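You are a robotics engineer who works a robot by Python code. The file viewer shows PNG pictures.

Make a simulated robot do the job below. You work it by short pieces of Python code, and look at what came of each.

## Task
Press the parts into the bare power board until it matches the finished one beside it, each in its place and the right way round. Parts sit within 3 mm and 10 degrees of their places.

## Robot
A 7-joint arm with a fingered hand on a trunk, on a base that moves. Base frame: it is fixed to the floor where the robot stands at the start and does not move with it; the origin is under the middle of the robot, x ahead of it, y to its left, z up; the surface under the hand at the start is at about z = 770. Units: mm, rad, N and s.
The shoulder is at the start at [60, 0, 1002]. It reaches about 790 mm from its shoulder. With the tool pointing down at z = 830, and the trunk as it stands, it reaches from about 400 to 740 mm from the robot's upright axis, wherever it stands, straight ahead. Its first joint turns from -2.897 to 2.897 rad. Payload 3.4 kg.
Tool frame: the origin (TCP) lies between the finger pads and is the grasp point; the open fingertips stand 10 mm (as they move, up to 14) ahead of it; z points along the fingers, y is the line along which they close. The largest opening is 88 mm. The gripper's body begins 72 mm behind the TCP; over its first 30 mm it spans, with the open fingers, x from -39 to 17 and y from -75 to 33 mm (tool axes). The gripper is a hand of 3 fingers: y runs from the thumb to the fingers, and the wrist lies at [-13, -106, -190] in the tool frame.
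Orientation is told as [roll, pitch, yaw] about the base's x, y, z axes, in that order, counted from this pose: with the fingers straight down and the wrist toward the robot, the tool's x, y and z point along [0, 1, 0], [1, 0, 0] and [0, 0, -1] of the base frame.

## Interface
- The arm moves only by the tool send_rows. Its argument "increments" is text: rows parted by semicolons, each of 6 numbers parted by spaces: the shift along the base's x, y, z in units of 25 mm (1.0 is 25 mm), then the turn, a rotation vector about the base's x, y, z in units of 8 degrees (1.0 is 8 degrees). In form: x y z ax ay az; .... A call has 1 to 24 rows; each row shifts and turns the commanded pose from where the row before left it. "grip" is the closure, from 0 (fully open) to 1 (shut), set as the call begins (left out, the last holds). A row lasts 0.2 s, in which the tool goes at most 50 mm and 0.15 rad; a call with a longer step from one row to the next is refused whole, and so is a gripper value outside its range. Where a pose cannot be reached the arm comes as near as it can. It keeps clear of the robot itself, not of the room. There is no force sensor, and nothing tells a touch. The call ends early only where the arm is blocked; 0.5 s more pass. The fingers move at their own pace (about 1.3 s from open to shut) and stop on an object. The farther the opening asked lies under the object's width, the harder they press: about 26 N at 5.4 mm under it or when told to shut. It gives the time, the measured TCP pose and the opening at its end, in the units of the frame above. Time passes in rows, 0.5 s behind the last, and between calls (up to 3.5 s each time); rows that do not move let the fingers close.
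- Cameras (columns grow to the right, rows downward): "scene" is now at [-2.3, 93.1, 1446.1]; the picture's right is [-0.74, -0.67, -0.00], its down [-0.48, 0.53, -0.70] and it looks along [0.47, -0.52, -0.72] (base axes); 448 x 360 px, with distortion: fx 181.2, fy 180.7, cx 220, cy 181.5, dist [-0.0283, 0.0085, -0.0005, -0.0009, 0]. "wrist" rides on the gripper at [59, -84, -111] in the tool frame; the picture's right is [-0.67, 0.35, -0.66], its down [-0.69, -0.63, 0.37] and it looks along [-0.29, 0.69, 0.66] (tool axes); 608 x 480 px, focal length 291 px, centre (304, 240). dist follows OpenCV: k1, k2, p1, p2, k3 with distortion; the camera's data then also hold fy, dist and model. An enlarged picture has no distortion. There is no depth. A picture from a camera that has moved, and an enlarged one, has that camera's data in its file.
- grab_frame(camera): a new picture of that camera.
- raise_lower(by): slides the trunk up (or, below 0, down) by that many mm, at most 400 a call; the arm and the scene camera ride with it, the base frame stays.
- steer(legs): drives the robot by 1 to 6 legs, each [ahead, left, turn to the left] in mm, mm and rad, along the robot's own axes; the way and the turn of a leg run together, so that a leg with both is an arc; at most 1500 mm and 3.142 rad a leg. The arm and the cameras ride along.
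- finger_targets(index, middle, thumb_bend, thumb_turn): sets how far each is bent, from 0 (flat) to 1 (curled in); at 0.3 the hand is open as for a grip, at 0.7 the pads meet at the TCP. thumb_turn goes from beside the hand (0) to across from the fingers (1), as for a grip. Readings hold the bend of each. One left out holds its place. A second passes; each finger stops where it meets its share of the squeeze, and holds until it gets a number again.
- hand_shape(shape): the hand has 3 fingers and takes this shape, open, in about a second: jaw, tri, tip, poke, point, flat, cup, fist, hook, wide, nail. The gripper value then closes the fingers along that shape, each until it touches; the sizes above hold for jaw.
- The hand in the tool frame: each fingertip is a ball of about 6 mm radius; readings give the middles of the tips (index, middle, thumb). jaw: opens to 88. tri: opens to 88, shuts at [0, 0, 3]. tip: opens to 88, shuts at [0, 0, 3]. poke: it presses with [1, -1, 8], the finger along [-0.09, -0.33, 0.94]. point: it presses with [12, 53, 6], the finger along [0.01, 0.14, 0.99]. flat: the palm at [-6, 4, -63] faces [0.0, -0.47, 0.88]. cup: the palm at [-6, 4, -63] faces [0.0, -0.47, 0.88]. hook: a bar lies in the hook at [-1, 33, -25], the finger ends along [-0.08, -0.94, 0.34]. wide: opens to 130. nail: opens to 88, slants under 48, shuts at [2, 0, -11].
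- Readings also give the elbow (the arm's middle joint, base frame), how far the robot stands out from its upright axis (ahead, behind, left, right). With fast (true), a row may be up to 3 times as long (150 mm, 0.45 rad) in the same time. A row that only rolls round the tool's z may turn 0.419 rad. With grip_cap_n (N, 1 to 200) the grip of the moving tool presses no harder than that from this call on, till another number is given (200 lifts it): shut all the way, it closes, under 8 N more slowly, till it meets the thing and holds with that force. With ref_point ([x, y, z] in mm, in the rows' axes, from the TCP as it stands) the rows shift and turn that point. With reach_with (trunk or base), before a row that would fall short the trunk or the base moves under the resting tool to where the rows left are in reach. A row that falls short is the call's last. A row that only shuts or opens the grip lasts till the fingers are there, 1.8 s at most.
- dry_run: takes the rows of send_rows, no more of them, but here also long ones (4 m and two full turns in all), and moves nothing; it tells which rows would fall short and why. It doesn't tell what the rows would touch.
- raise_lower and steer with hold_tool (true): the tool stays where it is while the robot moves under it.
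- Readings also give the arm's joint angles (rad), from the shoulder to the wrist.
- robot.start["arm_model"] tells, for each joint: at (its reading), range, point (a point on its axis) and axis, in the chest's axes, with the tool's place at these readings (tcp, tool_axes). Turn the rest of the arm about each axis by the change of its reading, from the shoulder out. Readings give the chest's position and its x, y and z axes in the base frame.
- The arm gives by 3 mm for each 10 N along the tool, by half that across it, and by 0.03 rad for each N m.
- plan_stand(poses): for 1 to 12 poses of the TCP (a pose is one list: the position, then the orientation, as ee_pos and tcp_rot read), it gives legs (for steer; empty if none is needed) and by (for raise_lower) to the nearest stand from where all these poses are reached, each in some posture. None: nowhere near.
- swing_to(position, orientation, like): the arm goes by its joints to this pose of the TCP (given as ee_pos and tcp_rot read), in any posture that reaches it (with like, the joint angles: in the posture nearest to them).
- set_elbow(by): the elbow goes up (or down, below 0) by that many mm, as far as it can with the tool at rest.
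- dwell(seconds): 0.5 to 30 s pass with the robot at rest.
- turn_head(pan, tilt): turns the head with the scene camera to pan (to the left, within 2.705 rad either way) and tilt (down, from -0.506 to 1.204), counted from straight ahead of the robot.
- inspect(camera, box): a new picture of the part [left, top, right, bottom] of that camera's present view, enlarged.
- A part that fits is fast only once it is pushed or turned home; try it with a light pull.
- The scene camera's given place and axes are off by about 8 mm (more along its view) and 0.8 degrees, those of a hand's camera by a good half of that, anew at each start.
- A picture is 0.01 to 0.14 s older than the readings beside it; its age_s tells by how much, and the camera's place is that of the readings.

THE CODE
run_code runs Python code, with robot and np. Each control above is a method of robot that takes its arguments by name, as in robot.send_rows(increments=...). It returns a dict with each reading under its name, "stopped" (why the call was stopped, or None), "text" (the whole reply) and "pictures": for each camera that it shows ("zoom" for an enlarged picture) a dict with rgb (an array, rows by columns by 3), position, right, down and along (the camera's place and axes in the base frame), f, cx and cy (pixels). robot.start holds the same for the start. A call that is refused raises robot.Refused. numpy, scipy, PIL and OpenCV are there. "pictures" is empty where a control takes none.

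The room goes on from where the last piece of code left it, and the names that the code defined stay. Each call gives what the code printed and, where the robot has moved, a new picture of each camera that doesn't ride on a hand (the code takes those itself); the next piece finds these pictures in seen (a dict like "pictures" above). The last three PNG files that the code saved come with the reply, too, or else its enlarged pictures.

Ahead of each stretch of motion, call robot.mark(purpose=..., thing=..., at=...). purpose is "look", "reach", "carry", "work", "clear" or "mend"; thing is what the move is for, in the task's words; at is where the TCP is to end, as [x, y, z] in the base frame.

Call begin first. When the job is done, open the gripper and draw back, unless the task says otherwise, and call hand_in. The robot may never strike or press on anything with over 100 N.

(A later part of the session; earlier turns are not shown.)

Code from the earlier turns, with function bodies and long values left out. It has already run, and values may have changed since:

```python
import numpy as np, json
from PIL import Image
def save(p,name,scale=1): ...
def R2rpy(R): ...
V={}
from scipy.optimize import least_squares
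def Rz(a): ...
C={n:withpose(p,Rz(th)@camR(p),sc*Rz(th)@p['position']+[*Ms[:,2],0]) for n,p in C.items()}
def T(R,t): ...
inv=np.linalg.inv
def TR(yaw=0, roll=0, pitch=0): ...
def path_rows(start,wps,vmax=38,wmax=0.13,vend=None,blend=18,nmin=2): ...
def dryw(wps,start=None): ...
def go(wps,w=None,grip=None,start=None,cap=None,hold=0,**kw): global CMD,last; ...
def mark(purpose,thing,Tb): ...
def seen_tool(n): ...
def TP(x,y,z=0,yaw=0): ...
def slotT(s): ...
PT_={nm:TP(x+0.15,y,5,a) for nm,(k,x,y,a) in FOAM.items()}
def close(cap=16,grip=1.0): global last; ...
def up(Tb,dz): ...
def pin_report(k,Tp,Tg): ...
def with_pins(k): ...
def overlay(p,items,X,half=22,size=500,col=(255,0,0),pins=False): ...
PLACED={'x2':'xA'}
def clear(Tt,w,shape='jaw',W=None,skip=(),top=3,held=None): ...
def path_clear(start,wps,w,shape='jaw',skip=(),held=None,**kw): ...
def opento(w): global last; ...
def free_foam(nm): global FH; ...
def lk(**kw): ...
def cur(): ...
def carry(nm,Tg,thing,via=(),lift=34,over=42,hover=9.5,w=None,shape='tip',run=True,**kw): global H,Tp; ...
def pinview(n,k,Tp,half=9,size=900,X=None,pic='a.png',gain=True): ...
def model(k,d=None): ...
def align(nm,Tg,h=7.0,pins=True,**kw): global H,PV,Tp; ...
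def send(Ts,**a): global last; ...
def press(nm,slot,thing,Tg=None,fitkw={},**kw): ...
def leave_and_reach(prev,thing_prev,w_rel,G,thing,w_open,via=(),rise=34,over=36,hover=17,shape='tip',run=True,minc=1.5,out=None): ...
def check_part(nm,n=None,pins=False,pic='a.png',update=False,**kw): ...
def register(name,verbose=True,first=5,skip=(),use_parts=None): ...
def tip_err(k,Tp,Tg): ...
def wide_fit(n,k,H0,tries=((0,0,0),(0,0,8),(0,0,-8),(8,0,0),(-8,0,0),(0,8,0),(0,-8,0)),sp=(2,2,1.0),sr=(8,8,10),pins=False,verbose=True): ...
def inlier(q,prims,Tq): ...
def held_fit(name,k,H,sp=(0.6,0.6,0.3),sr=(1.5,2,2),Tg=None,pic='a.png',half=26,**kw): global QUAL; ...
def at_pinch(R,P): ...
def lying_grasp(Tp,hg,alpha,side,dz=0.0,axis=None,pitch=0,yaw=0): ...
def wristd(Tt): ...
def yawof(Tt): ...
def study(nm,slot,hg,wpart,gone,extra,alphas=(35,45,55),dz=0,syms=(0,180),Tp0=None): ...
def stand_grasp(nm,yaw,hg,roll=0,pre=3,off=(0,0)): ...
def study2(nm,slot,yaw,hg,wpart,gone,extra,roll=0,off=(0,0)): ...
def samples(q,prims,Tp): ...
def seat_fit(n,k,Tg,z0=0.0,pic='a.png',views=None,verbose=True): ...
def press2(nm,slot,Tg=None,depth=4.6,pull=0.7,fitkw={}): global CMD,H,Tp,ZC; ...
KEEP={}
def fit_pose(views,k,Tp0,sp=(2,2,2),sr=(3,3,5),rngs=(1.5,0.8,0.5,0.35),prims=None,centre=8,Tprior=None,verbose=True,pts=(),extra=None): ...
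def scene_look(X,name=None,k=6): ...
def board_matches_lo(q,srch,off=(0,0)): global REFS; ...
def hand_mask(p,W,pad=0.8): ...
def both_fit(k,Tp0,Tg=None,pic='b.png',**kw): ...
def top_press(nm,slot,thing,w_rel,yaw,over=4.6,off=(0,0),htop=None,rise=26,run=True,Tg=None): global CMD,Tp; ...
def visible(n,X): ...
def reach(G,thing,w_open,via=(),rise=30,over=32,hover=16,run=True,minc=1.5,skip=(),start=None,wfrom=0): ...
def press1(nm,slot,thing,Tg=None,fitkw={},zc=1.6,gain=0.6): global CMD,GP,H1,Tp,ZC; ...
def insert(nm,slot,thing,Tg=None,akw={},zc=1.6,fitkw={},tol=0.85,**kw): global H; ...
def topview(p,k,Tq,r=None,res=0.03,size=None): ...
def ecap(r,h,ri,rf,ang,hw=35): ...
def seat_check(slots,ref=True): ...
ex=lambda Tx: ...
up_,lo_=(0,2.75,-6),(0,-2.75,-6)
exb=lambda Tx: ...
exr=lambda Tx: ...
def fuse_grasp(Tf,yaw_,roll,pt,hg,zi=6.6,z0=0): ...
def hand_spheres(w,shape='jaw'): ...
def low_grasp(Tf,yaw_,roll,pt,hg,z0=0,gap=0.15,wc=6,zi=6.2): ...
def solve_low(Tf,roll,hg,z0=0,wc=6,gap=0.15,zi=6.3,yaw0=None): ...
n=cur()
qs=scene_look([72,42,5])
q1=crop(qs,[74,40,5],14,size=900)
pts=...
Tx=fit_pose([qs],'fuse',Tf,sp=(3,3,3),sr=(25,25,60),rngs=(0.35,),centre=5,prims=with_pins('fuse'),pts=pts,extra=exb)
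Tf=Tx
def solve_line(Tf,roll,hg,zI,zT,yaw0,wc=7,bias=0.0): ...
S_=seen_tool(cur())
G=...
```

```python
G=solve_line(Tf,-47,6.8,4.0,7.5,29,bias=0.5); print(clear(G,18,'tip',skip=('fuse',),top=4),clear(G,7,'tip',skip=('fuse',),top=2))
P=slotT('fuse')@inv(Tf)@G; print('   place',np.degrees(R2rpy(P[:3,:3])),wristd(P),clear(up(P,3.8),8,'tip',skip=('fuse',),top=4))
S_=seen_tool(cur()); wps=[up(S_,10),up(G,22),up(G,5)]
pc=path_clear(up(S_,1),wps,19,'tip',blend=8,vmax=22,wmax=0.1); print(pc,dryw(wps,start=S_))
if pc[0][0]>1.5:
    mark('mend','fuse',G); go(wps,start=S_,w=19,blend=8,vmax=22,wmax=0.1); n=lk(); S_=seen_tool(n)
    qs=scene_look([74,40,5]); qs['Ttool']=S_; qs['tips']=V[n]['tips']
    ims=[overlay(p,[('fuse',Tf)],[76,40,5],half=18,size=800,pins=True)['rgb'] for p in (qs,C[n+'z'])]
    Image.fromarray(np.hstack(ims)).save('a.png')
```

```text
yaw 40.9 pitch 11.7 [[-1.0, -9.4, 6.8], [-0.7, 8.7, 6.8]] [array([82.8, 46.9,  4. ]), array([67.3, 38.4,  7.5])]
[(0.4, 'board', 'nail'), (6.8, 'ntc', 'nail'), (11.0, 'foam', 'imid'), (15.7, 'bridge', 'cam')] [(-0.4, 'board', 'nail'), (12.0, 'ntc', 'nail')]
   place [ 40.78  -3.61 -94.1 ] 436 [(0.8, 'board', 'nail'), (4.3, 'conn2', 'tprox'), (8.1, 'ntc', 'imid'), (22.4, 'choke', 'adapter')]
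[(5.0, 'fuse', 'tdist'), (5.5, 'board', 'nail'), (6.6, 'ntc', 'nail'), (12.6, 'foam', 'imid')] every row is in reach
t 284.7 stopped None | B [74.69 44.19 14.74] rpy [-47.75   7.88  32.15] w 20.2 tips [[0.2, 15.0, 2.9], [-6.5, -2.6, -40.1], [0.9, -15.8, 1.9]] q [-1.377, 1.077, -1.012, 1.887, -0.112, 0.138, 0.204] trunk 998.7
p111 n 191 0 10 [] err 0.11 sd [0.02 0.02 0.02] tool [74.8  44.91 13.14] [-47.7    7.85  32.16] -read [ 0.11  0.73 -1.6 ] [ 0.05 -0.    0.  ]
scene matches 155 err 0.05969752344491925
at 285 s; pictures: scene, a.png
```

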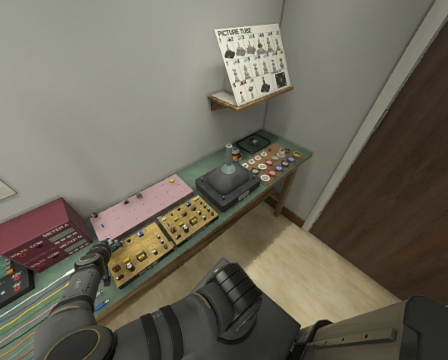

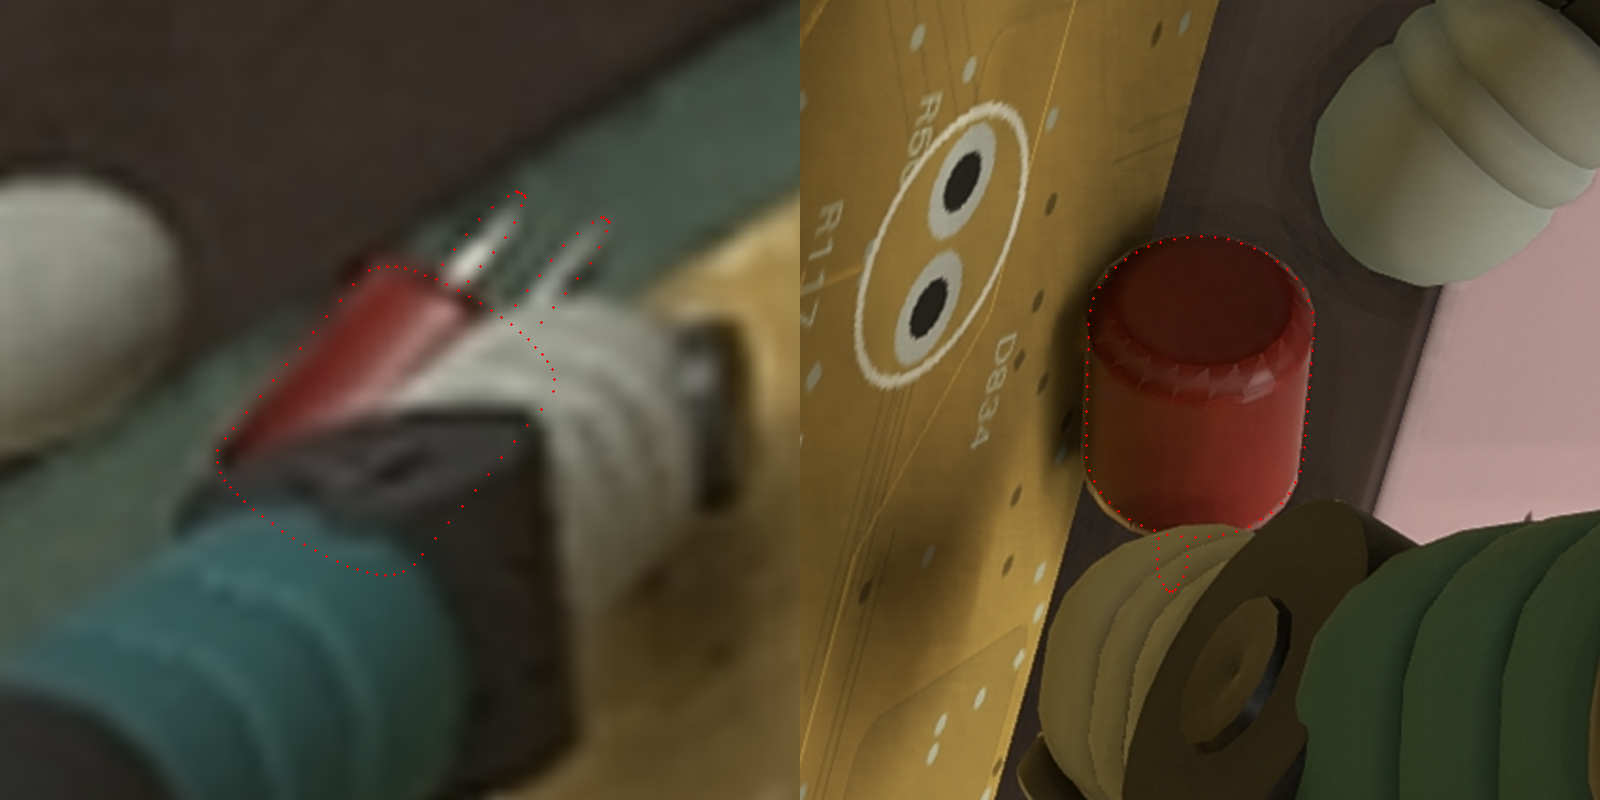

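```python
Tq=fit_pose([C[n+'z']],'fuse',Tf,sp=(0.5,0.5,0.5),sr=(3,3,0.3),rngs=(0.5,0.3),centre=5,extra=exb); Tf=Tq; PT_['fuse']=Tf
G=solve_line(Tf,-47,6.6,4.1,7.8,29,bias=0.3)
go([G],start=S_,vmax=3,nmin=3); n=lk(k=2); S_=seen_tool(n); print(S_[:3,3]-G[:3,3],clear(S_,19,'tip',skip=('fuse',)))
if np.abs(S_[:3,3]-G[:3,3]).max()<1.1:
    close(7); n=lk(); S_=seen_tool(n); qs=scene_look([74,40,5]); qs['Ttool']=S_; qs['tips']=V[n]['tips']
    tp=V[n]['tips']@S_[:3,:3].T+S_[:3,3]; print('tips in part',(np.c_[tp,np.ones(3)]@inv(Tf).T)[[0,2],:3])
    ims=[overlay(p,[('fuse',Tf)],[76,40,5],half=18,size=800,pins=True)['rgb'] for p in (qs,C[n+'z'])]
    Image.fromarray(np.hstack(ims)).save('a.png')
```

```text
fuse pos [77.51 36.37  4.92] rpy [  88.41   77.8  -154.86] inl ['55/56'] med 0.06 sd [2.08 0.71 0.3 ] [0.04 0.16 0.19]
yaw 39.7 pitch 12.7 [[-1.1, -9.1, 6.6], [-1.0, 8.9, 6.6]] [array([82.7, 46.4,  4.1]), array([66.9, 38.4,  7.8])]
t 285.8 stopped None | B [74.11 44.02  7.54] rpy [-47.52   8.69  30.49] w 20.2 tips [[0.2, 15.0, 2.9], [-6.5, -2.6, -40.1], [0.9, -15.8, 1.9]] q [-1.358, 1.087, -0.995, 1.859, -0.103, 0.176, 0.209] trunk 998.7
p112 n 170 0 6 [] err 0.10 sd [0.03 0.02 0.03] tool [74.42 43.79  7.53] [-47.52   8.73  30.63] -read [ 0.31 -0.23 -0.01] [-0.03  0.04  0.14]
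[-0.3  -0.44 -0.61] [(0.3, 'board', 'nail'), (5.8, 'ntc', 'nail'), (10.5, 'foam', 'imid')]
t 287.4 stopped None | B [74.22 43.93  7.54] rpy [-47.52   8.69  30.37] w 6.4 tips [[0.7, 8.0, 2.9], [-7.5, -4.0, -45.7], [-0.4, -10.0, 1.8]] q [-1.358, 1.089, -0.997, 1.857, -0.103, 0.178, 0.211] trunk 998.7
p113 n 179 0 10 [] err 0.11 sd [0.02 0.02 0.02] tool [74.59 43.59  7.42] [-47.55   8.67  30.43] -read [ 0.37 -0.34 -0.12] [-0.02 -0.03  0.06]
scene matches 155 err 0.05542227287207146
tips in part [[-0.58 -8.33  6.58]
 [-1.04  9.7   5.53]]
at 287 s; pictures: scene, a.png
```

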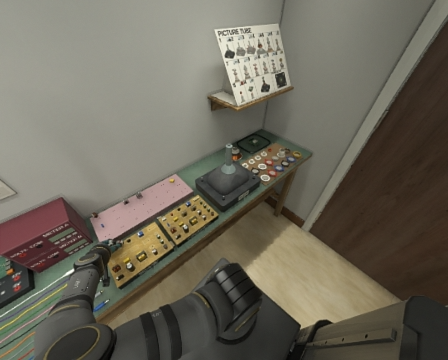

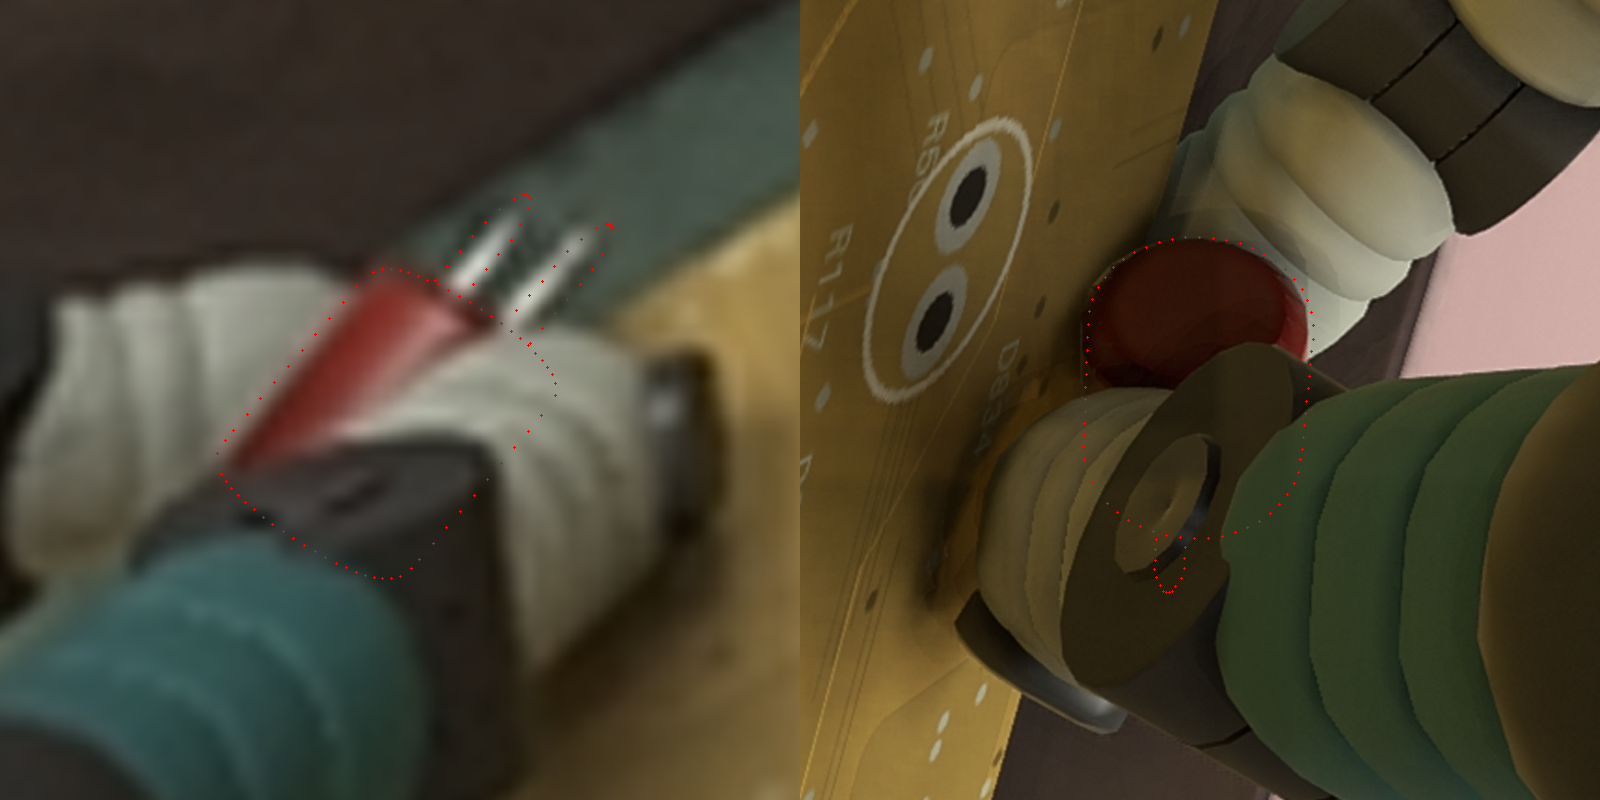

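```python
Tp=T(Tf[:3,:3]@Rz(np.radians(-10)),Tf[:3,3]); print(Tp[:3,1])
if Tp[2,1]<Tf[2,1]: Tp=T(Tf[:3,:3]@Rz(np.radians(10)),Tf[:3,3])
Tp=fit_pose([C[n+'z']],'fuse',Tp,sp=(0.4,0.4,0.4),sr=(2,2,0.3),rngs=(0.6,0.3),centre=5); H=inv(S_)@Tp
Gs=slotT('fuse')@inv(H); mark('mend','fuse',Gs); go([T(S_[:3,:3],S_[:3,3]+[-3,0,24])],start=S_,vmax=8); n=lk(); S_=seen_tool(n)
Tp=S_@H; X=(Tp@[0,0,2,1])[:3]; qs=scene_look(X); qs['Ttool']=S_; qs['tips']=V[n]['tips']
ims=[overlay(p,[('fuse',Tp)],X,half=14,size=800,pins=True)['rgb'] for p in (qs,C[n+'z'])]
Image.fromarray(np.hstack(ims)).save('a.png')
```

```text
[-0.89 -0.45  0.04]
fuse pos [77.48 36.24  4.87] rpy [  90.3    67.81 -152.55] inl ['32/37'] med 0.04 sd [1.96 1.84 0.3 ] [0.13 0.28 0.29]
t 289.1 stopped None | B [72.33 43.62 32.04] rpy [-47.69   8.63  30.37] w 6.4 tips [[0.7, 8.0, 2.9], [-7.9, -1.9, -49.0], [-0.4, -10.0, 1.8]] q [-1.384, 1.016, -1.026, 1.883, -0.126, 0.209, 0.18] trunk 998.7
p114 n 255 0 19 [] err 0.10 sd [0.02 0.01 0.02] tool [72.02 43.79 31.53] [-47.56   8.67  30.43] -read [-0.31  0.18 -0.51] [0.09 0.1  0.04]
scene matches 156 err 0.053475478041995275
at 289 s; pictures: scene, a.png
```

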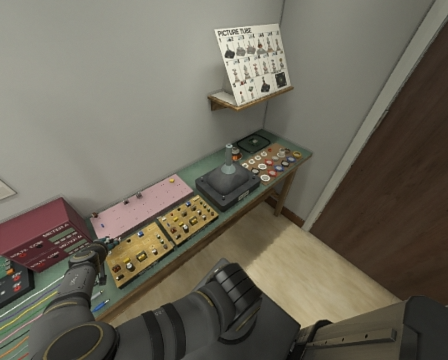

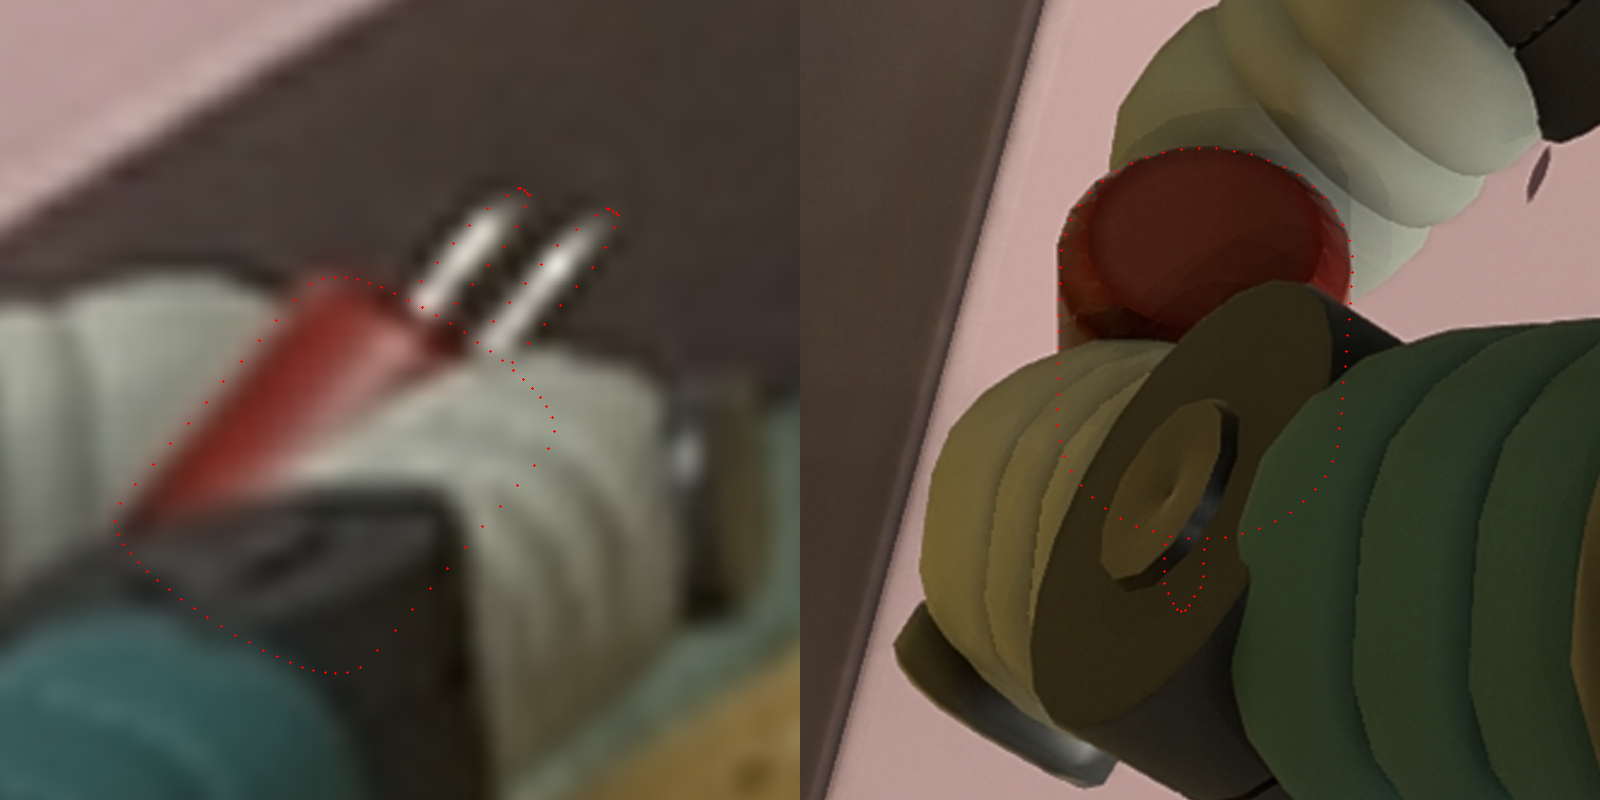

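```python
Tg=slotT('fuse'); Gs=Tg@inv(H); print(np.degrees(R2rpy(Gs[:3,:3])),wristd(Gs),clear(up(Gs,3.8),8,'tip',skip=('fuse',),top=4))
wps=[up(Gs,26),up(Gs,9.0)]
pc=path_clear(S_,wps,8,'tip',skip=('fuse',),held=('fuse',H),blend=8,vmax=24,wmax=0.11); dr=dryw(wps,start=S_); print(pc,dr)
if pc[0][0]>2 and 'every row' in dr:
    go(wps,start=S_,blend=8,vmax=24,wmax=0.11); n=lk(); S_=seen_tool(n)
    Tp=S_@H; X=(Tp@[0,0,2,1])[:3]; qs=scene_look(X); qs['Ttool']=S_; qs['tips']=V[n]['tips']; pin_report('fuse',Tp,Tg)
    ims=[overlay(p,[('fuse',Tp)],X,half=18,size=800,pins=True)['rgb'] for p in (qs,C[n+'z'])]
    Image.fromarray(np.hstack(ims)).save('a.png')
```

```text
[  42.07   -3.24 -103.51] 463 [(0.3, 'board', 'nail'), (1.7, 'conn2', 'tprox'), (10.9, 'ntc', 'imid'), (21.4, 'choke', 'adapter')]
[(3.0, 'board', 'held'), (6.5, 'conn2', 'tIP'), (13.3, 'ntc', 'imid'), (26.3, 'xA', 'mcurl')] every row is in reach
t 295.4 stopped None | B [53.14 46.83 16.83] rpy [  42.03   -3.26 -103.53] w 6.3 tips [[0.7, 8.0, 2.9], [-7.9, -1.9, -49.0], [-0.4, -10.0, 1.8]] q [-1.511, 1.721, -1.454, 1.536, 0.742, 1.185, 2.386] trunk 998.7
p115 n 193 30 23 [] err 0.15 sd [0.03 0.01 0.02] tool [53.17 47.96 17.31] [  41.91   -3.25 -103.46] -read [0.03 1.13 0.48] [0.04 0.11 0.06]
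scene matches 124 err 0.056153851515005015
  pin tips minus holes [[-1.2, -2.27, 3.45], [-1.19, -2.27, 3.45]]
at 295 s; pictures: scene, a.png
```

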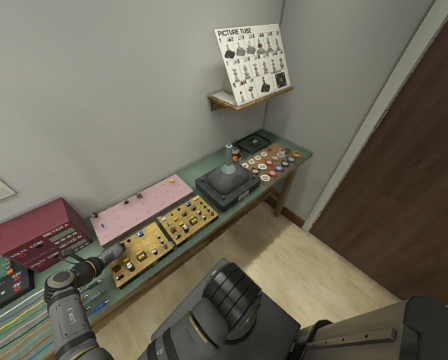

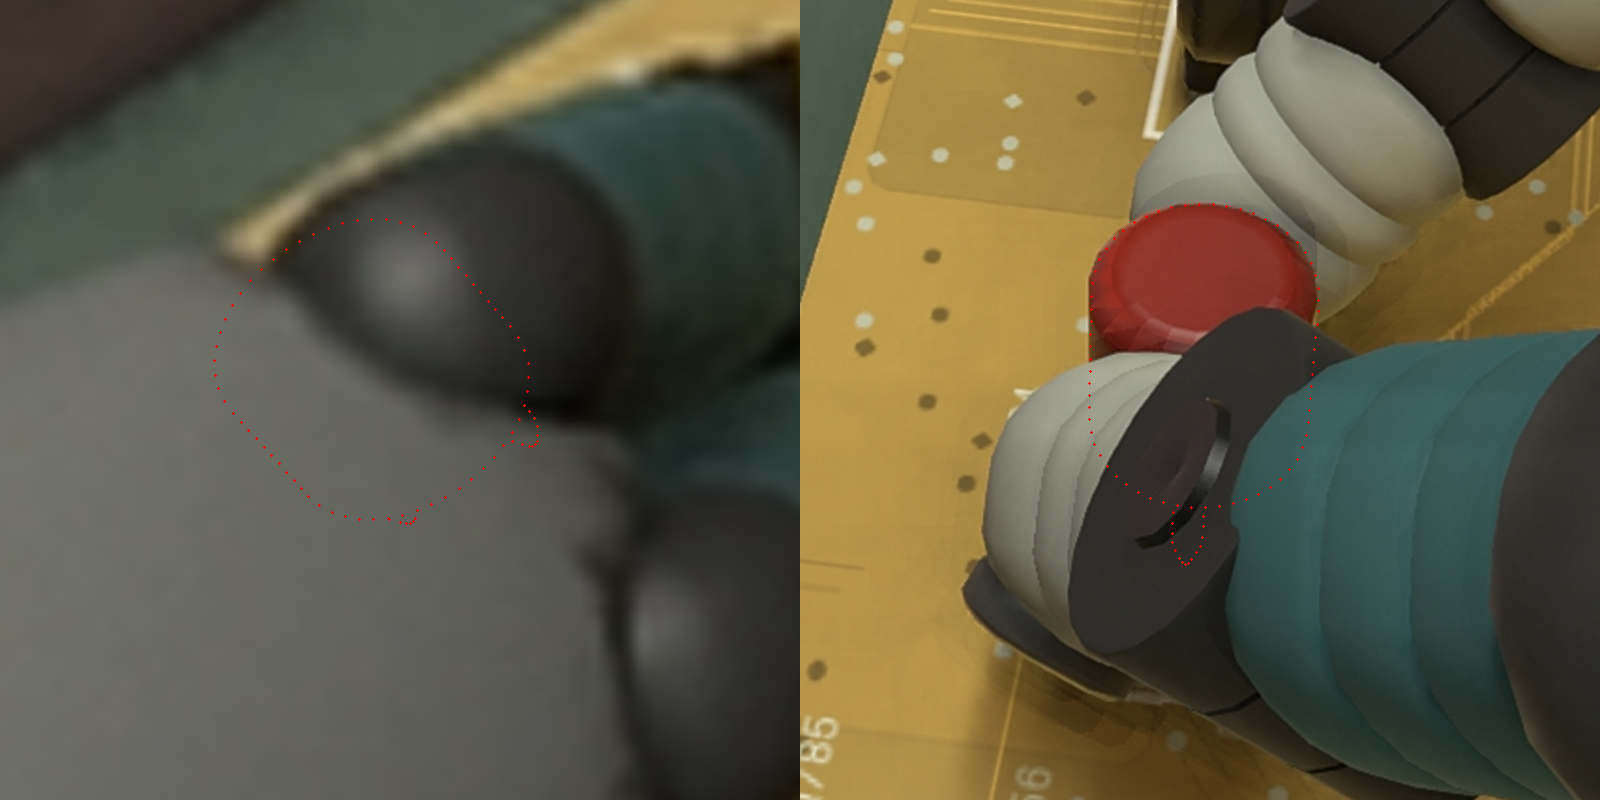

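```python
for i in range(2):
    go([up(Gs,7.2)],start=seen_tool(cur()),nmin=3); n=lk(); S_=seen_tool(n)
    Tp=fit_pose([C[n+'z']],'fuse',S_@H,sp=(0.15,0.15,0.15),sr=(0.5,0.5,0.3),rngs=(0.5,0.3),centre=5); pin_report('fuse',Tp,Tg)
    if tip_err('fuse',Tp,Tg)<0.7: break
save(overlay(C[n+'z'],[('fuse',Tp)],(Tp@[0,0,2,1])[:3],half=18,size=700,pins=True),'a.png')
```

```text
t 296.2 stopped None | B [54.34 51.3  15.03] rpy [  42.03   -3.26 -103.41] w 6.3 tips [[0.7, 8.0, 2.9], [-7.9, -1.9, -49.0], [-0.4, -10.0, 1.8]] q [-1.504, 1.724, -1.454, 1.518, 0.74, 1.19, 2.395] trunk 998.7
p116 n 182 29 22 [] err 0.16 sd [0.03 0.01 0.02] tool [54.28 50.81 14.95] [  41.89   -3.27 -103.42] -read [-0.06 -0.49 -0.08] [ 0.03  0.13 -0.02]
fuse pos [57.   50.57  7.1 ] rpy [0.01 0.2  0.08] inl ['33/37'] med 0.02 sd [0.5  0.49 0.3 ] [0.07 0.11 0.12]
  pin tips minus holes [[-0.03, 0.57, 1.1], [-0.02, 0.57, 1.1]]
at 296 s; pictures: scene, a.png
```

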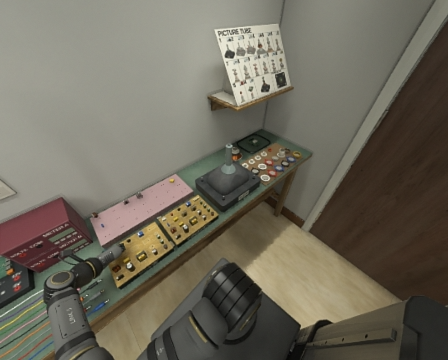

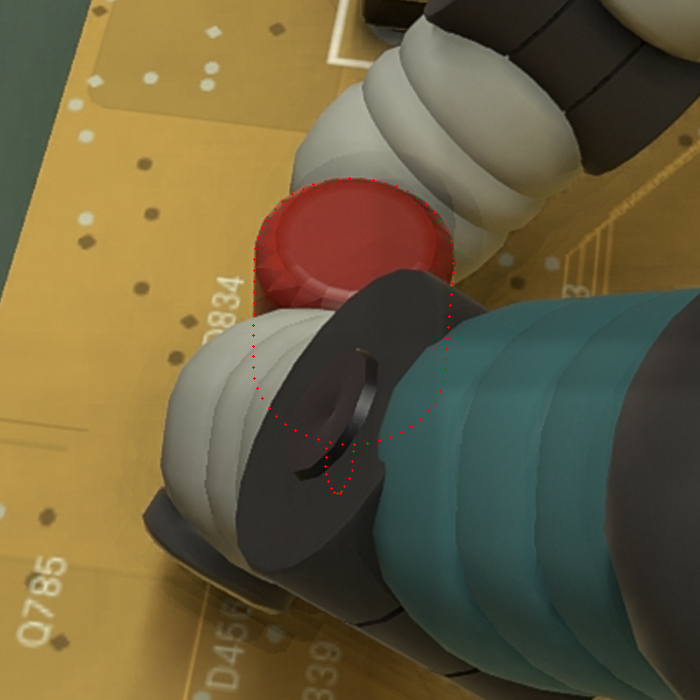

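```python
H=inv(S_)@Tp; GP=Tg@inv(H); GP[:2,3]=S_[:2,3]+0.8*(GP[:2,3]-S_[:2,3]); mark('work','fuse',up(GP,1.8))
send([S_]+[up(GP,z) for z in (6.8,5.4,3.6,1.9)]); ZC=1.9; CMD=up(GP,ZC); n=lk(k=2); S_=seen_tool(n); print('hand above command',(S_-CMD)[:3,3])
Tp=fit_pose([C[n+'z']],'fuse',S_@H,sp=(0.25,0.25,1.5),sr=(2,2,0.3),rngs=(1.2,0.7,0.4),centre=0); pin_report('fuse',Tp,Tg)
save(overlay(C[n+'z'],[('fuse',Tp)],(Tp@[0,0,2,1])[:3],half=18,size=700,pins=True),'a.png')
```

```text
t 297.4 stopped None | B [55.37 50.21 11.73] rpy [  42.54   -3.26 -103.41] w 6.3 tips [[0.7, 8.0, 2.9], [-7.9, -1.9, -49.0], [0.5, -10.0, 2.0]] q [-1.506, 1.735, -1.449, 1.515, 0.744, 1.183, 2.41] trunk 998.8
p117 n 164 5 22 [] err 0.13 sd [0.03 0.02 0.03] tool [54.73 50.51 11.3 ] [  42.47   -3.23 -103.46] -read [-0.64  0.3  -0.43] [ 0.05  0.07 -0.05]
hand above command [0.48 0.15 1.56]
fuse pos [57.64 50.24  4.43] rpy [0.04 1.18 0.08] inl ['32/38'] med 0.03 sd [1.93 1.34 0.3 ] [0.18 0.24 0.33]
  pin tips minus holes [[0.51, 0.24, -1.56], [0.52, 0.24, -1.57]]
at 297 s; pictures: scene, a.png
```

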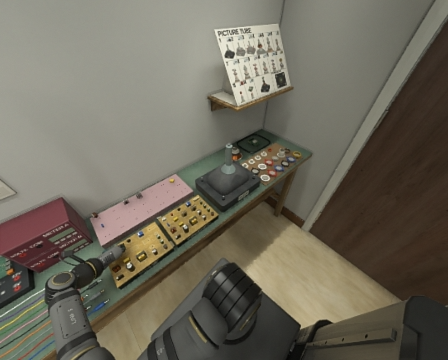

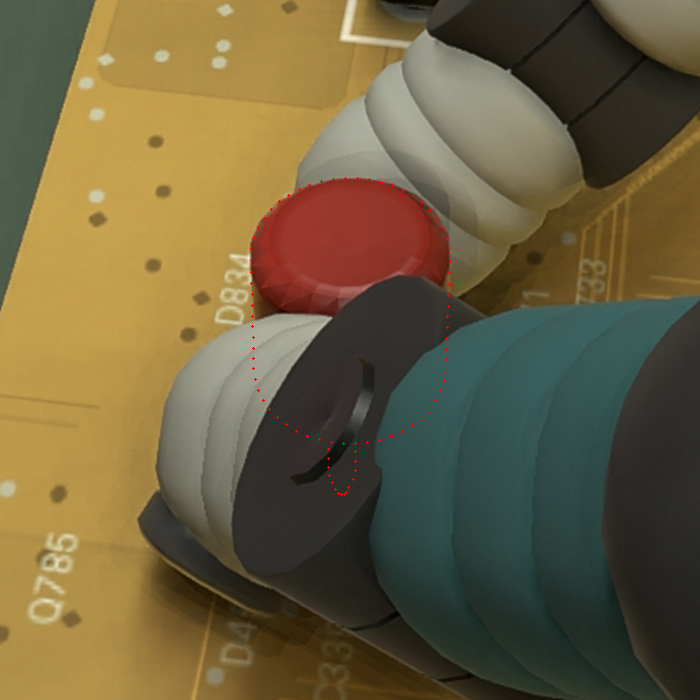

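```python
mark('clear','fuse',up(GP,3.5)); send([CMD,up(GP,2.6),up(GP,3.3),up(GP,3.6),up(GP,3.6)],grip=1-14/88); CMD=up(GP,3.6); n=lk(k=2); S_=seen_tool(n)
Tp=fit_pose([C[n+'z']],'fuse',up(Tg,4.4),sp=(0.3,0.3,1.5),sr=(5,5,0.3),rngs=(1.2,0.7,0.4),centre=0); pin_report('fuse',Tp,Tg)
save(overlay(C[n+'z'],[('fuse',Tp)],(Tp@[0,0,2,1])[:3],half=18,size=700,pins=True),'a.png')
```

```text
t 299.3 stopped None | B [55.33 49.7  12.03] rpy [  42.54   -3.26 -103.41] w 14.0 tips [[0.5, 12.3, 3.2], [-7.0, -2.9, -44.6], [-0.1, -12.9, 1.9]] q [-1.506, 1.733, -1.449, 1.518, 0.744, 1.182, 2.407] trunk 998.7
p118 n 157 6 22 [] err 0.13 sd [0.03 0.02 0.03] tool [54.69 50.   11.49] [  42.4    -3.22 -103.44] -read [-0.63  0.3  -0.54] [ 0.07  0.13 -0.03]
fuse pos [57.34 50.06  4.23] rpy [-0.41  3.97 -0.01] inl ['41/46'] med 0.02 sd [4.09 1.7  0.34] [0.2  0.29 0.5 ]
  pin tips minus holes [[-0.07, 0.02, -1.77], [-0.07, 0.02, -1.73]]
at 299 s; pictures: scene, a.png
```

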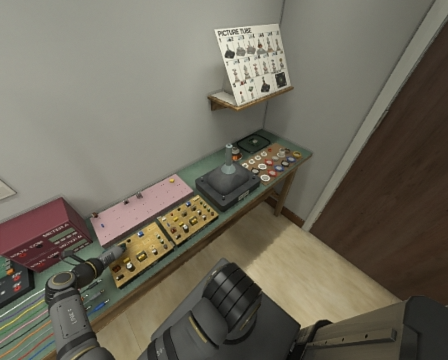

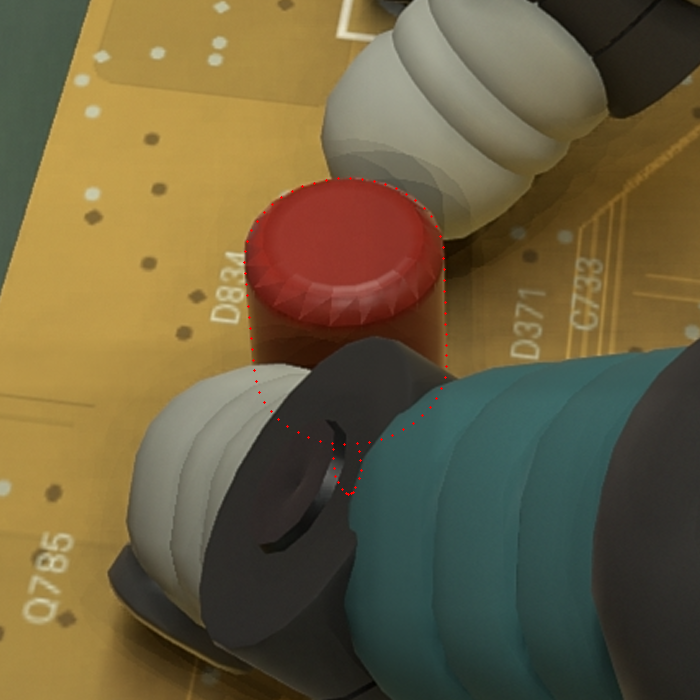

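```python
IC=np.array([1.7,3.8,3.2])
def idx_pose(c,yaw,roll=0,pitch=8): R=TR(yaw,roll,pitch); return T(R,np.array(c,float)+[0,0,5.7]-R@IC)
Gt=idx_pose([57.2,50,10.4],-100,4); wps=[up(CMD,24),up(Gt,20),up(Gt,7.5)]
print(path_clear(up(CMD,2),[wps[0]],14,'tip',skip=('fuse',)),clear(up(Gt,-2),0,'tip',skip=('fuse',)),dryw(wps+[up(Gt,-4)],start=CMD))
PT_['fuse']=Tp; mark('reach','fuse (top)',Gt)
Ts=path_rows(CMD,wps,blend=7,vmax=24,wmax=0.12); j=next(i for i,t in enumerate(Ts) if t[2,3]-CMD[2,3]>17); print(j,len(Ts),[round(t[2,3],1) for t in Ts])
send(Ts[:j+1]); send(Ts[j:],grip=1.0,grip_cap_n=5); n=lk(); S_=seen_tool(n)
print('index tip',(S_@np.r_[V[n]['tips'][0],1])[:3],S_[:3,3]-up(Gt,7.5)[:3,3])
qs=scene_look([57,50,8]); qs['Ttool']=S_; qs['tips']=V[n]['tips']
ims=[overlay(p,[('fuse',Tp)],[57,50,12],half=20,size=700,pins=True)['rgb'] for p in (qs,C[n+'z'])]
Image.fromarray(np.hstack(ims)).save('a.png')
```

```text
[(5.8, 'conn2', 'tIP'), (6.2, 'board', 'nail'), (13.1, 'ntc', 'idist'), (26.8, 'xA', 'mcurl')] [(7.9, 'board', 'itip'), (11.3, 'ntc', 'imid'), (11.6, 'conn2', 'tIP')] every row is in reach
2 11 [np.float64(11.4), np.float64(18.0), np.float64(35.0), np.float64(36.2), np.float64(36.8), np.float64(37.5), np.float64(38.1), np.float64(38.8), np.float64(39.4), np.float64(31.9), np.float64(27.2)]
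t 300.3 stopped None | B [56.16 50.2  34.13] rpy [  41.74   -2.92 -103.41] w 14.4 tips [[-0.5, 13.2, 3.4], [-7.3, -3.1, -39.9], [-0.1, -14.6, 2.2]] q [-1.508, 1.714, -1.492, 1.536, 0.754, 1.208, 2.353] trunk 1001.9
t 302.5 stopped None | B [58.18 54.56 27.13] rpy [  4.44   8.14 -99.51] w 0.2 tips [[1.8, 1.8, 2.9], [-8.0, -2.4, -47.9], [-0.2, -6.2, 3.6]] q [-1.14, 1.379, -1.339, 1.321, 0.81, 1.431, 1.831] trunk 1000.9
p119 n 251 13 4 [] err 0.11 sd [0.04 0.03 0.04] tool [57.51 53.74 27.1 ] [  4.39   8.08 -99.55] -read [-0.67 -0.82 -0.03] [-0.05  0.06 -0.03]
index tip [59.27 52.03 24.12] [ 1.66  0.14 -0.07]
scene matches 150 err 0.04968544892773204
at 302 s; pictures: scene, a.png
```

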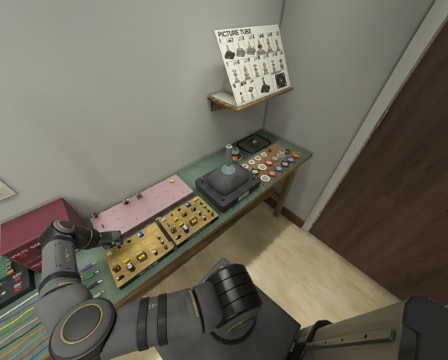

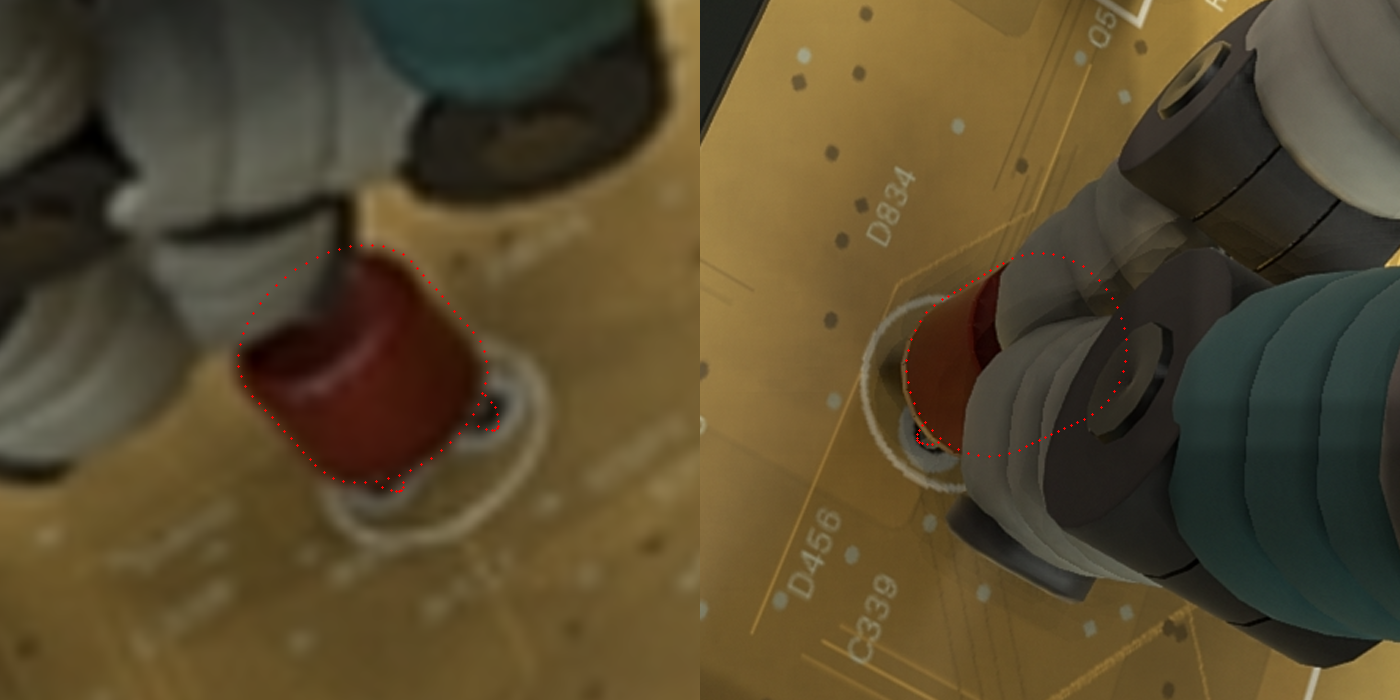

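```python
Ic=np.array([1.75,2.3,3.0]); R=S_[:3,:3]; Gt=T(R,np.array([57.4,50.1,10.4+5.7])-R@Ic); mark('work','fuse',Gt)
send([S_]+[up(Gt,z) for z in (6,4.3,2.5,0.7)]); n=lk(k=2); S_=seen_tool(n); print('hand above command',(S_-up(Gt,0.7))[:3,3])
qs=scene_look([57,50,8]); qs['Ttool']=S_; qs['tips']=V[n]['tips']
Tp=fit_pose([C[n+'z'],qs],'fuse',up(Tg,2.5),sp=(0.4,0.4,2.5),sr=(5,5,0.3),rngs=(1.5,0.8,0.4),centre=0)
ims=[overlay(p,[('fuse',Tp)],[57,50,8],half=20,size=700)['rgb'] for p in (qs,C[n+'z'])]
Image.fromarray(np.hstack(ims)).save('a.png')
```

```text
t 303.8 stopped None | B [54.08 51.77 21.83] rpy [  4.56   8.02 -99.51] w 0.2 tips [[1.8, 1.8, 2.9], [-8.0, -2.4, -47.9], [-0.2, -6.2, 3.6]] q [-1.148, 1.384, -1.33, 1.342, 0.813, 1.412, 1.831] trunk 1000.9
p120 n 246 10 4 [] err 0.09 sd [0.04 0.03 0.04] tool [54.94 51.43 21.75] [  4.54   8.05 -99.55] -read [ 0.86 -0.34 -0.08] [ 0.03  0.01 -0.04]
hand above command [-0.83 -0.85  1.8 ]
scene matches 147 err 0.051313818271464154
fuse pos [57.14 50.09  0.99] rpy [0.76 2.07 0.01] inl ['29/31', '26/36'] med 0.05 sd [3.27 2.79 0.31] [0.19 0.21 0.27]
at 304 s; pictures: scene, a.png
```

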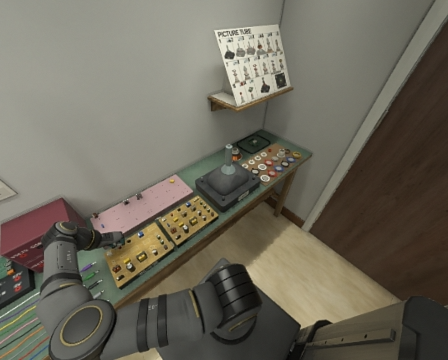

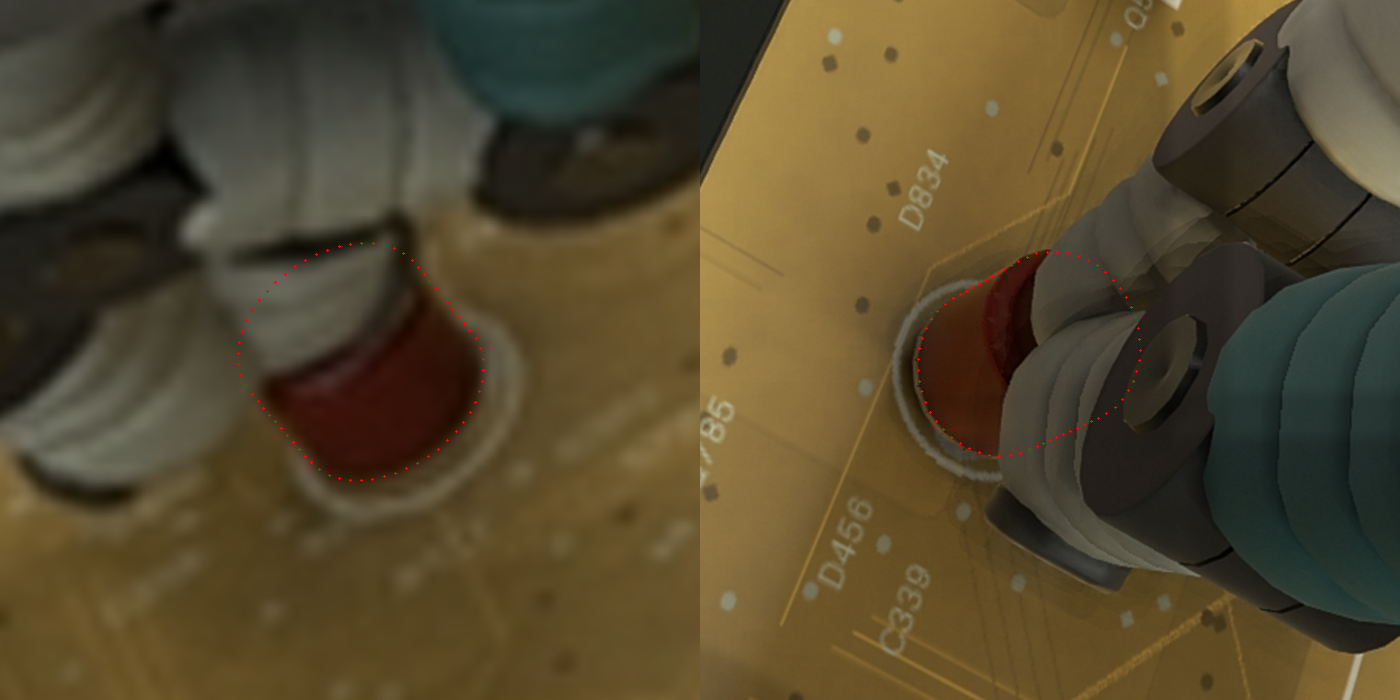

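```python
send([up(Gt,z) for z in (0.7,-0.8,-2.2,-3.0,-3.0)]); CMD=up(Gt,-3.0); n=lk(k=2); S_=seen_tool(n); print('hand above command',(S_-CMD)[:3,3])
qs=scene_look([57,50,8]); qs['Ttool']=S_; qs['tips']=V[n]['tips']
Tp=fit_pose([C[n+'z'],qs],'fuse',up(Tg,0),sp=(0.4,0.4,2.5),sr=(5,5,0.3),rngs=(1.2,0.8,0.4),centre=0)
ims=[overlay(p,[('fuse',Tg)],[57,50,8],half=20,size=700)['rgb'] for p in (qs,C[n+'z'])]
Image.fromarray(np.hstack(ims)).save('a.png')
```

```text
t 304.8 stopped None | B [54.88 50.96 20.63] rpy [  4.67   8.08 -99.39] w 0.2 tips [[2.3, 1.3, 2.7], [-8.0, -2.4, -47.9], [-0.2, -6.2, 3.6]] q [-1.15, 1.386, -1.328, 1.346, 0.813, 1.407, 1.833] trunk 1000.8
p121 n 243 10 4 [] err 0.09 sd [0.04 0.03 0.04] tool [54.53 51.14 20.09] [  4.66   8.03 -99.53] -read [-0.35  0.18 -0.55] [-0.04  0.01 -0.13]
hand above command [-1.24 -1.14  3.83]
scene matches 146 err 0.055559861197742366
fuse pos [56.99 50.15 -0.69] rpy [0.33 1.37 0.  ] inl ['31/31', '25/34'] med 0.07 sd [3.4  2.79 0.3 ] [0.18 0.22 0.25]
at 305 s; pictures: scene, a.png
```

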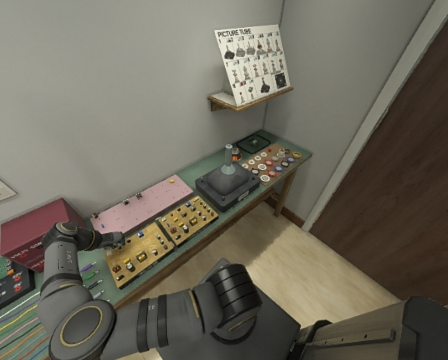

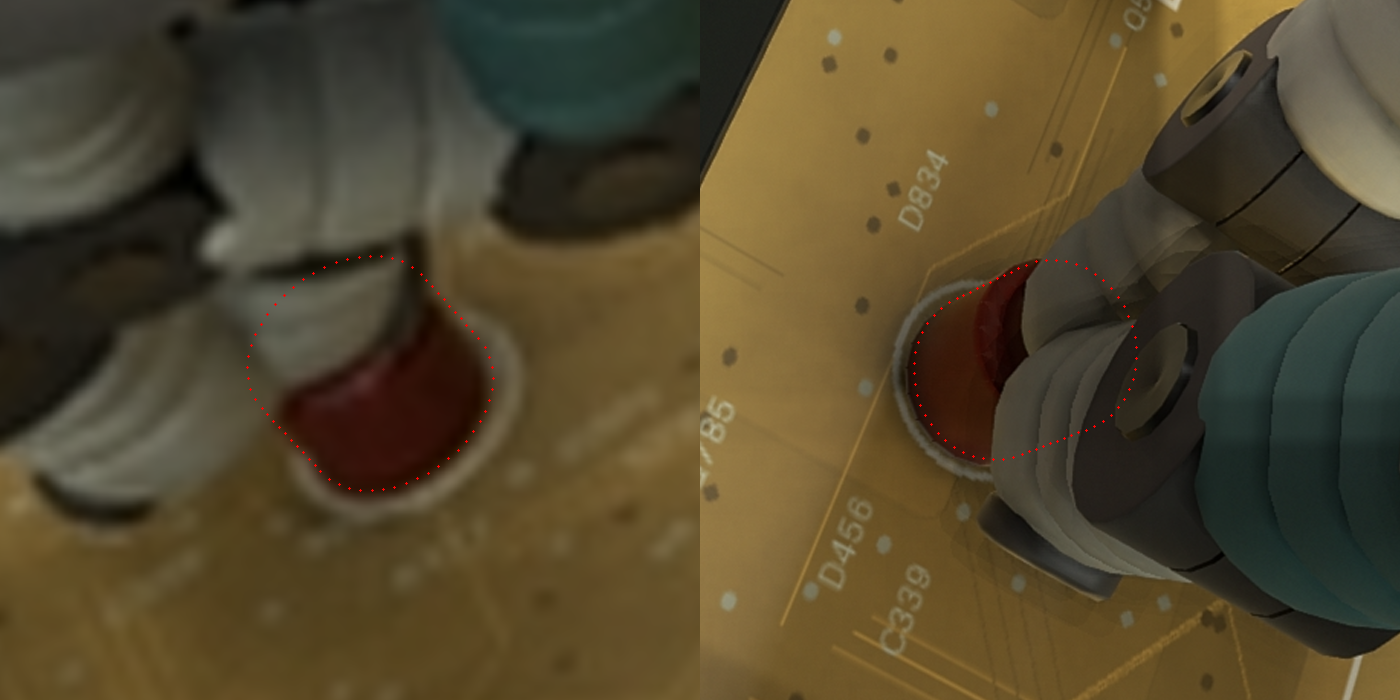

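```python
PLACED['fuse']='fuse'; PT_['fuse']=slotT('fuse')
qs=scene_look(PT_['xB'][:3,3]); exx=lambda Tx: np.array([((Tx@[0,y,z,1])[2]-9.92)/0.08 for y,z in((-8,2),(8,2),(0,14))])
Tx=fit_pose([KEEP['p89'],qs],'x',PT_['xB'],sp=(1,1,1),sr=(3,3,3),rngs=(1.0,0.6,0.4),extra=exx); print(Tx)
ims=[overlay(p,[('x',Tx)],(Tx@[0,0,6,1])[:3],half=22,size=600,pins=True)['rgb'] for p in (KEEP['p89'],qs)]
Image.fromarray(np.hstack(ims)).save('a.png'); PT_['xB']=Tx
for roll,zT in ((-45,9.2),(-52,8.8),(-58,8.4)):
    G=solve_line(Tx,roll,11,5+6.6,5+zT,37,wc=16)
    print(roll,wristd(G),clear(G,28,'tip',skip=('xB',),top=4),clear(G,16,'tip',skip=('xB',),top=1))
    for sy in (0,180):
        P=slotT('x1')@TP(0,0,0,sy)@inv(Tx)@G; print('   place',sy,np.degrees(R2rpy(P[:3,:3])),wristd(P),clear(P,17,'tip',skip=('xB',),top=4),clear(P,25,'tip',skip=('xB','board'),top=1))
```

```text
scene matches 33 err 0.0780546547385
x pos [ 243.23 -295.95    9.92] rpy [-22.19 -89.88 -30.62] inl ['114/114', '74/114'] med 0.06 sd [0.72 0.39 0.35] [0.05 0.07 0.1 ]
[[   0.      0.8    -0.6   243.23]
 [  -0.      0.6     0.8  -295.95]
 [   1.     -0.      0.      9.92]
 [   0.      0.      0.      1.  ]]
yaw 42.8 pitch 4.6 [[1.7, 13.5, 11.0], [4.3, -13.5, 11.0]] [array([ 247.3, -279.1,   11.6]), array([ 225.9, -295.3,   14.2])]
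-45 476 [(1.0, 'foam', 'itip'), (33.0, 'F_relay', 'cam'), (36.0, 'bench', 'itip'), (38.8, 'F_ntc', 'cam')] [(0.7, 'foam', 'nail')]
   place 0 [44.67 -2.26 93.24] 562 [(1.5, 'board', 'nail'), (6.4, 'conn2', 'mcurl'), (6.8, 'fuse', 'mcurl'), (10.8, 'ntc', 'tprox')] [(6.4, 'conn2', 'mcurl')]
   place 180 [ 44.67  -2.26 -86.76] 381 [(-1.1, 'xA', 'mcurl'), (1.5, 'board', 'nail'), (4.4, 'choke', 'tprox'), (6.0, 'trafo', 'mcurl')] [(-1.1, 'xA', 'mcurl')]
yaw 43.2 pitch 4.4 [[1.7, 13.5, 11.0], [3.9, -13.5, 11.0]] [array([ 247.3, -279. ,   11.6]), array([ 225.8, -295.3,   13.8])]
-52 464 [(1.1, 'foam', 'itip'), (19.3, 'F_relay', 'cam'), (23.0, 'fin', 'cam'), (24.9, 'F_ntc', 'cam')] [(0.8, 'foam', 'nail')]
   place 0 [37.69 -2.52 92.68] 542 [(1.2, 'board', 'nail'), (9.6, 'fuse', 'mcurl'), (10.9, 'conn2', 'mcurl'), (13.8, 'ntc', 'tprox')] [(9.6, 'fuse', 'mcurl')]
   place 180 [ 37.69  -2.52 -87.32] 392 [(1.2, 'board', 'nail'), (2.3, 'xA', 'mcurl'), (7.5, 'choke', 'tprox'), (10.8, 'trafo', 'mcurl')] [(2.3, 'xA', 'mcurl')]
yaw 43.3 pitch 4.0 [[1.7, 13.5, 11.0], [3.5, -13.5, 11.0]] [array([ 247.3, -279. ,   11.6]), array([ 225.8, -295.3,   13.4])]
-58 456 [(1.1, 'foam', 'nail'), (8.5, 'fin', 'cam'), (10.0, 'F_relay', 'cam'), (15.9, 'F_ntc', 'cam')] [(0.9, 'foam', 'nail')]
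   place 0 [31.73 -2.71 92.1 ] 523 [(1.0, 'board', 'nail'), (12.1, 'fuse', 'mcurl'), (14.7, 'conn2', 'mcurl'), (16.3, 'ntc', 'tprox')] [(12.1, 'fuse', 'mcurl')]
   place 180 [ 31.73  -2.71 -87.9 ] 403 [(1.0, 'board', 'nail'), (5.2, 'xA', 'mcurl'), (10.1, 'choke', 'tprox'), (14.6, 'trafo', 'mcurl')] [(5.2, 'xA', 'mcurl')]
at 305 s; pictures: a.png
```

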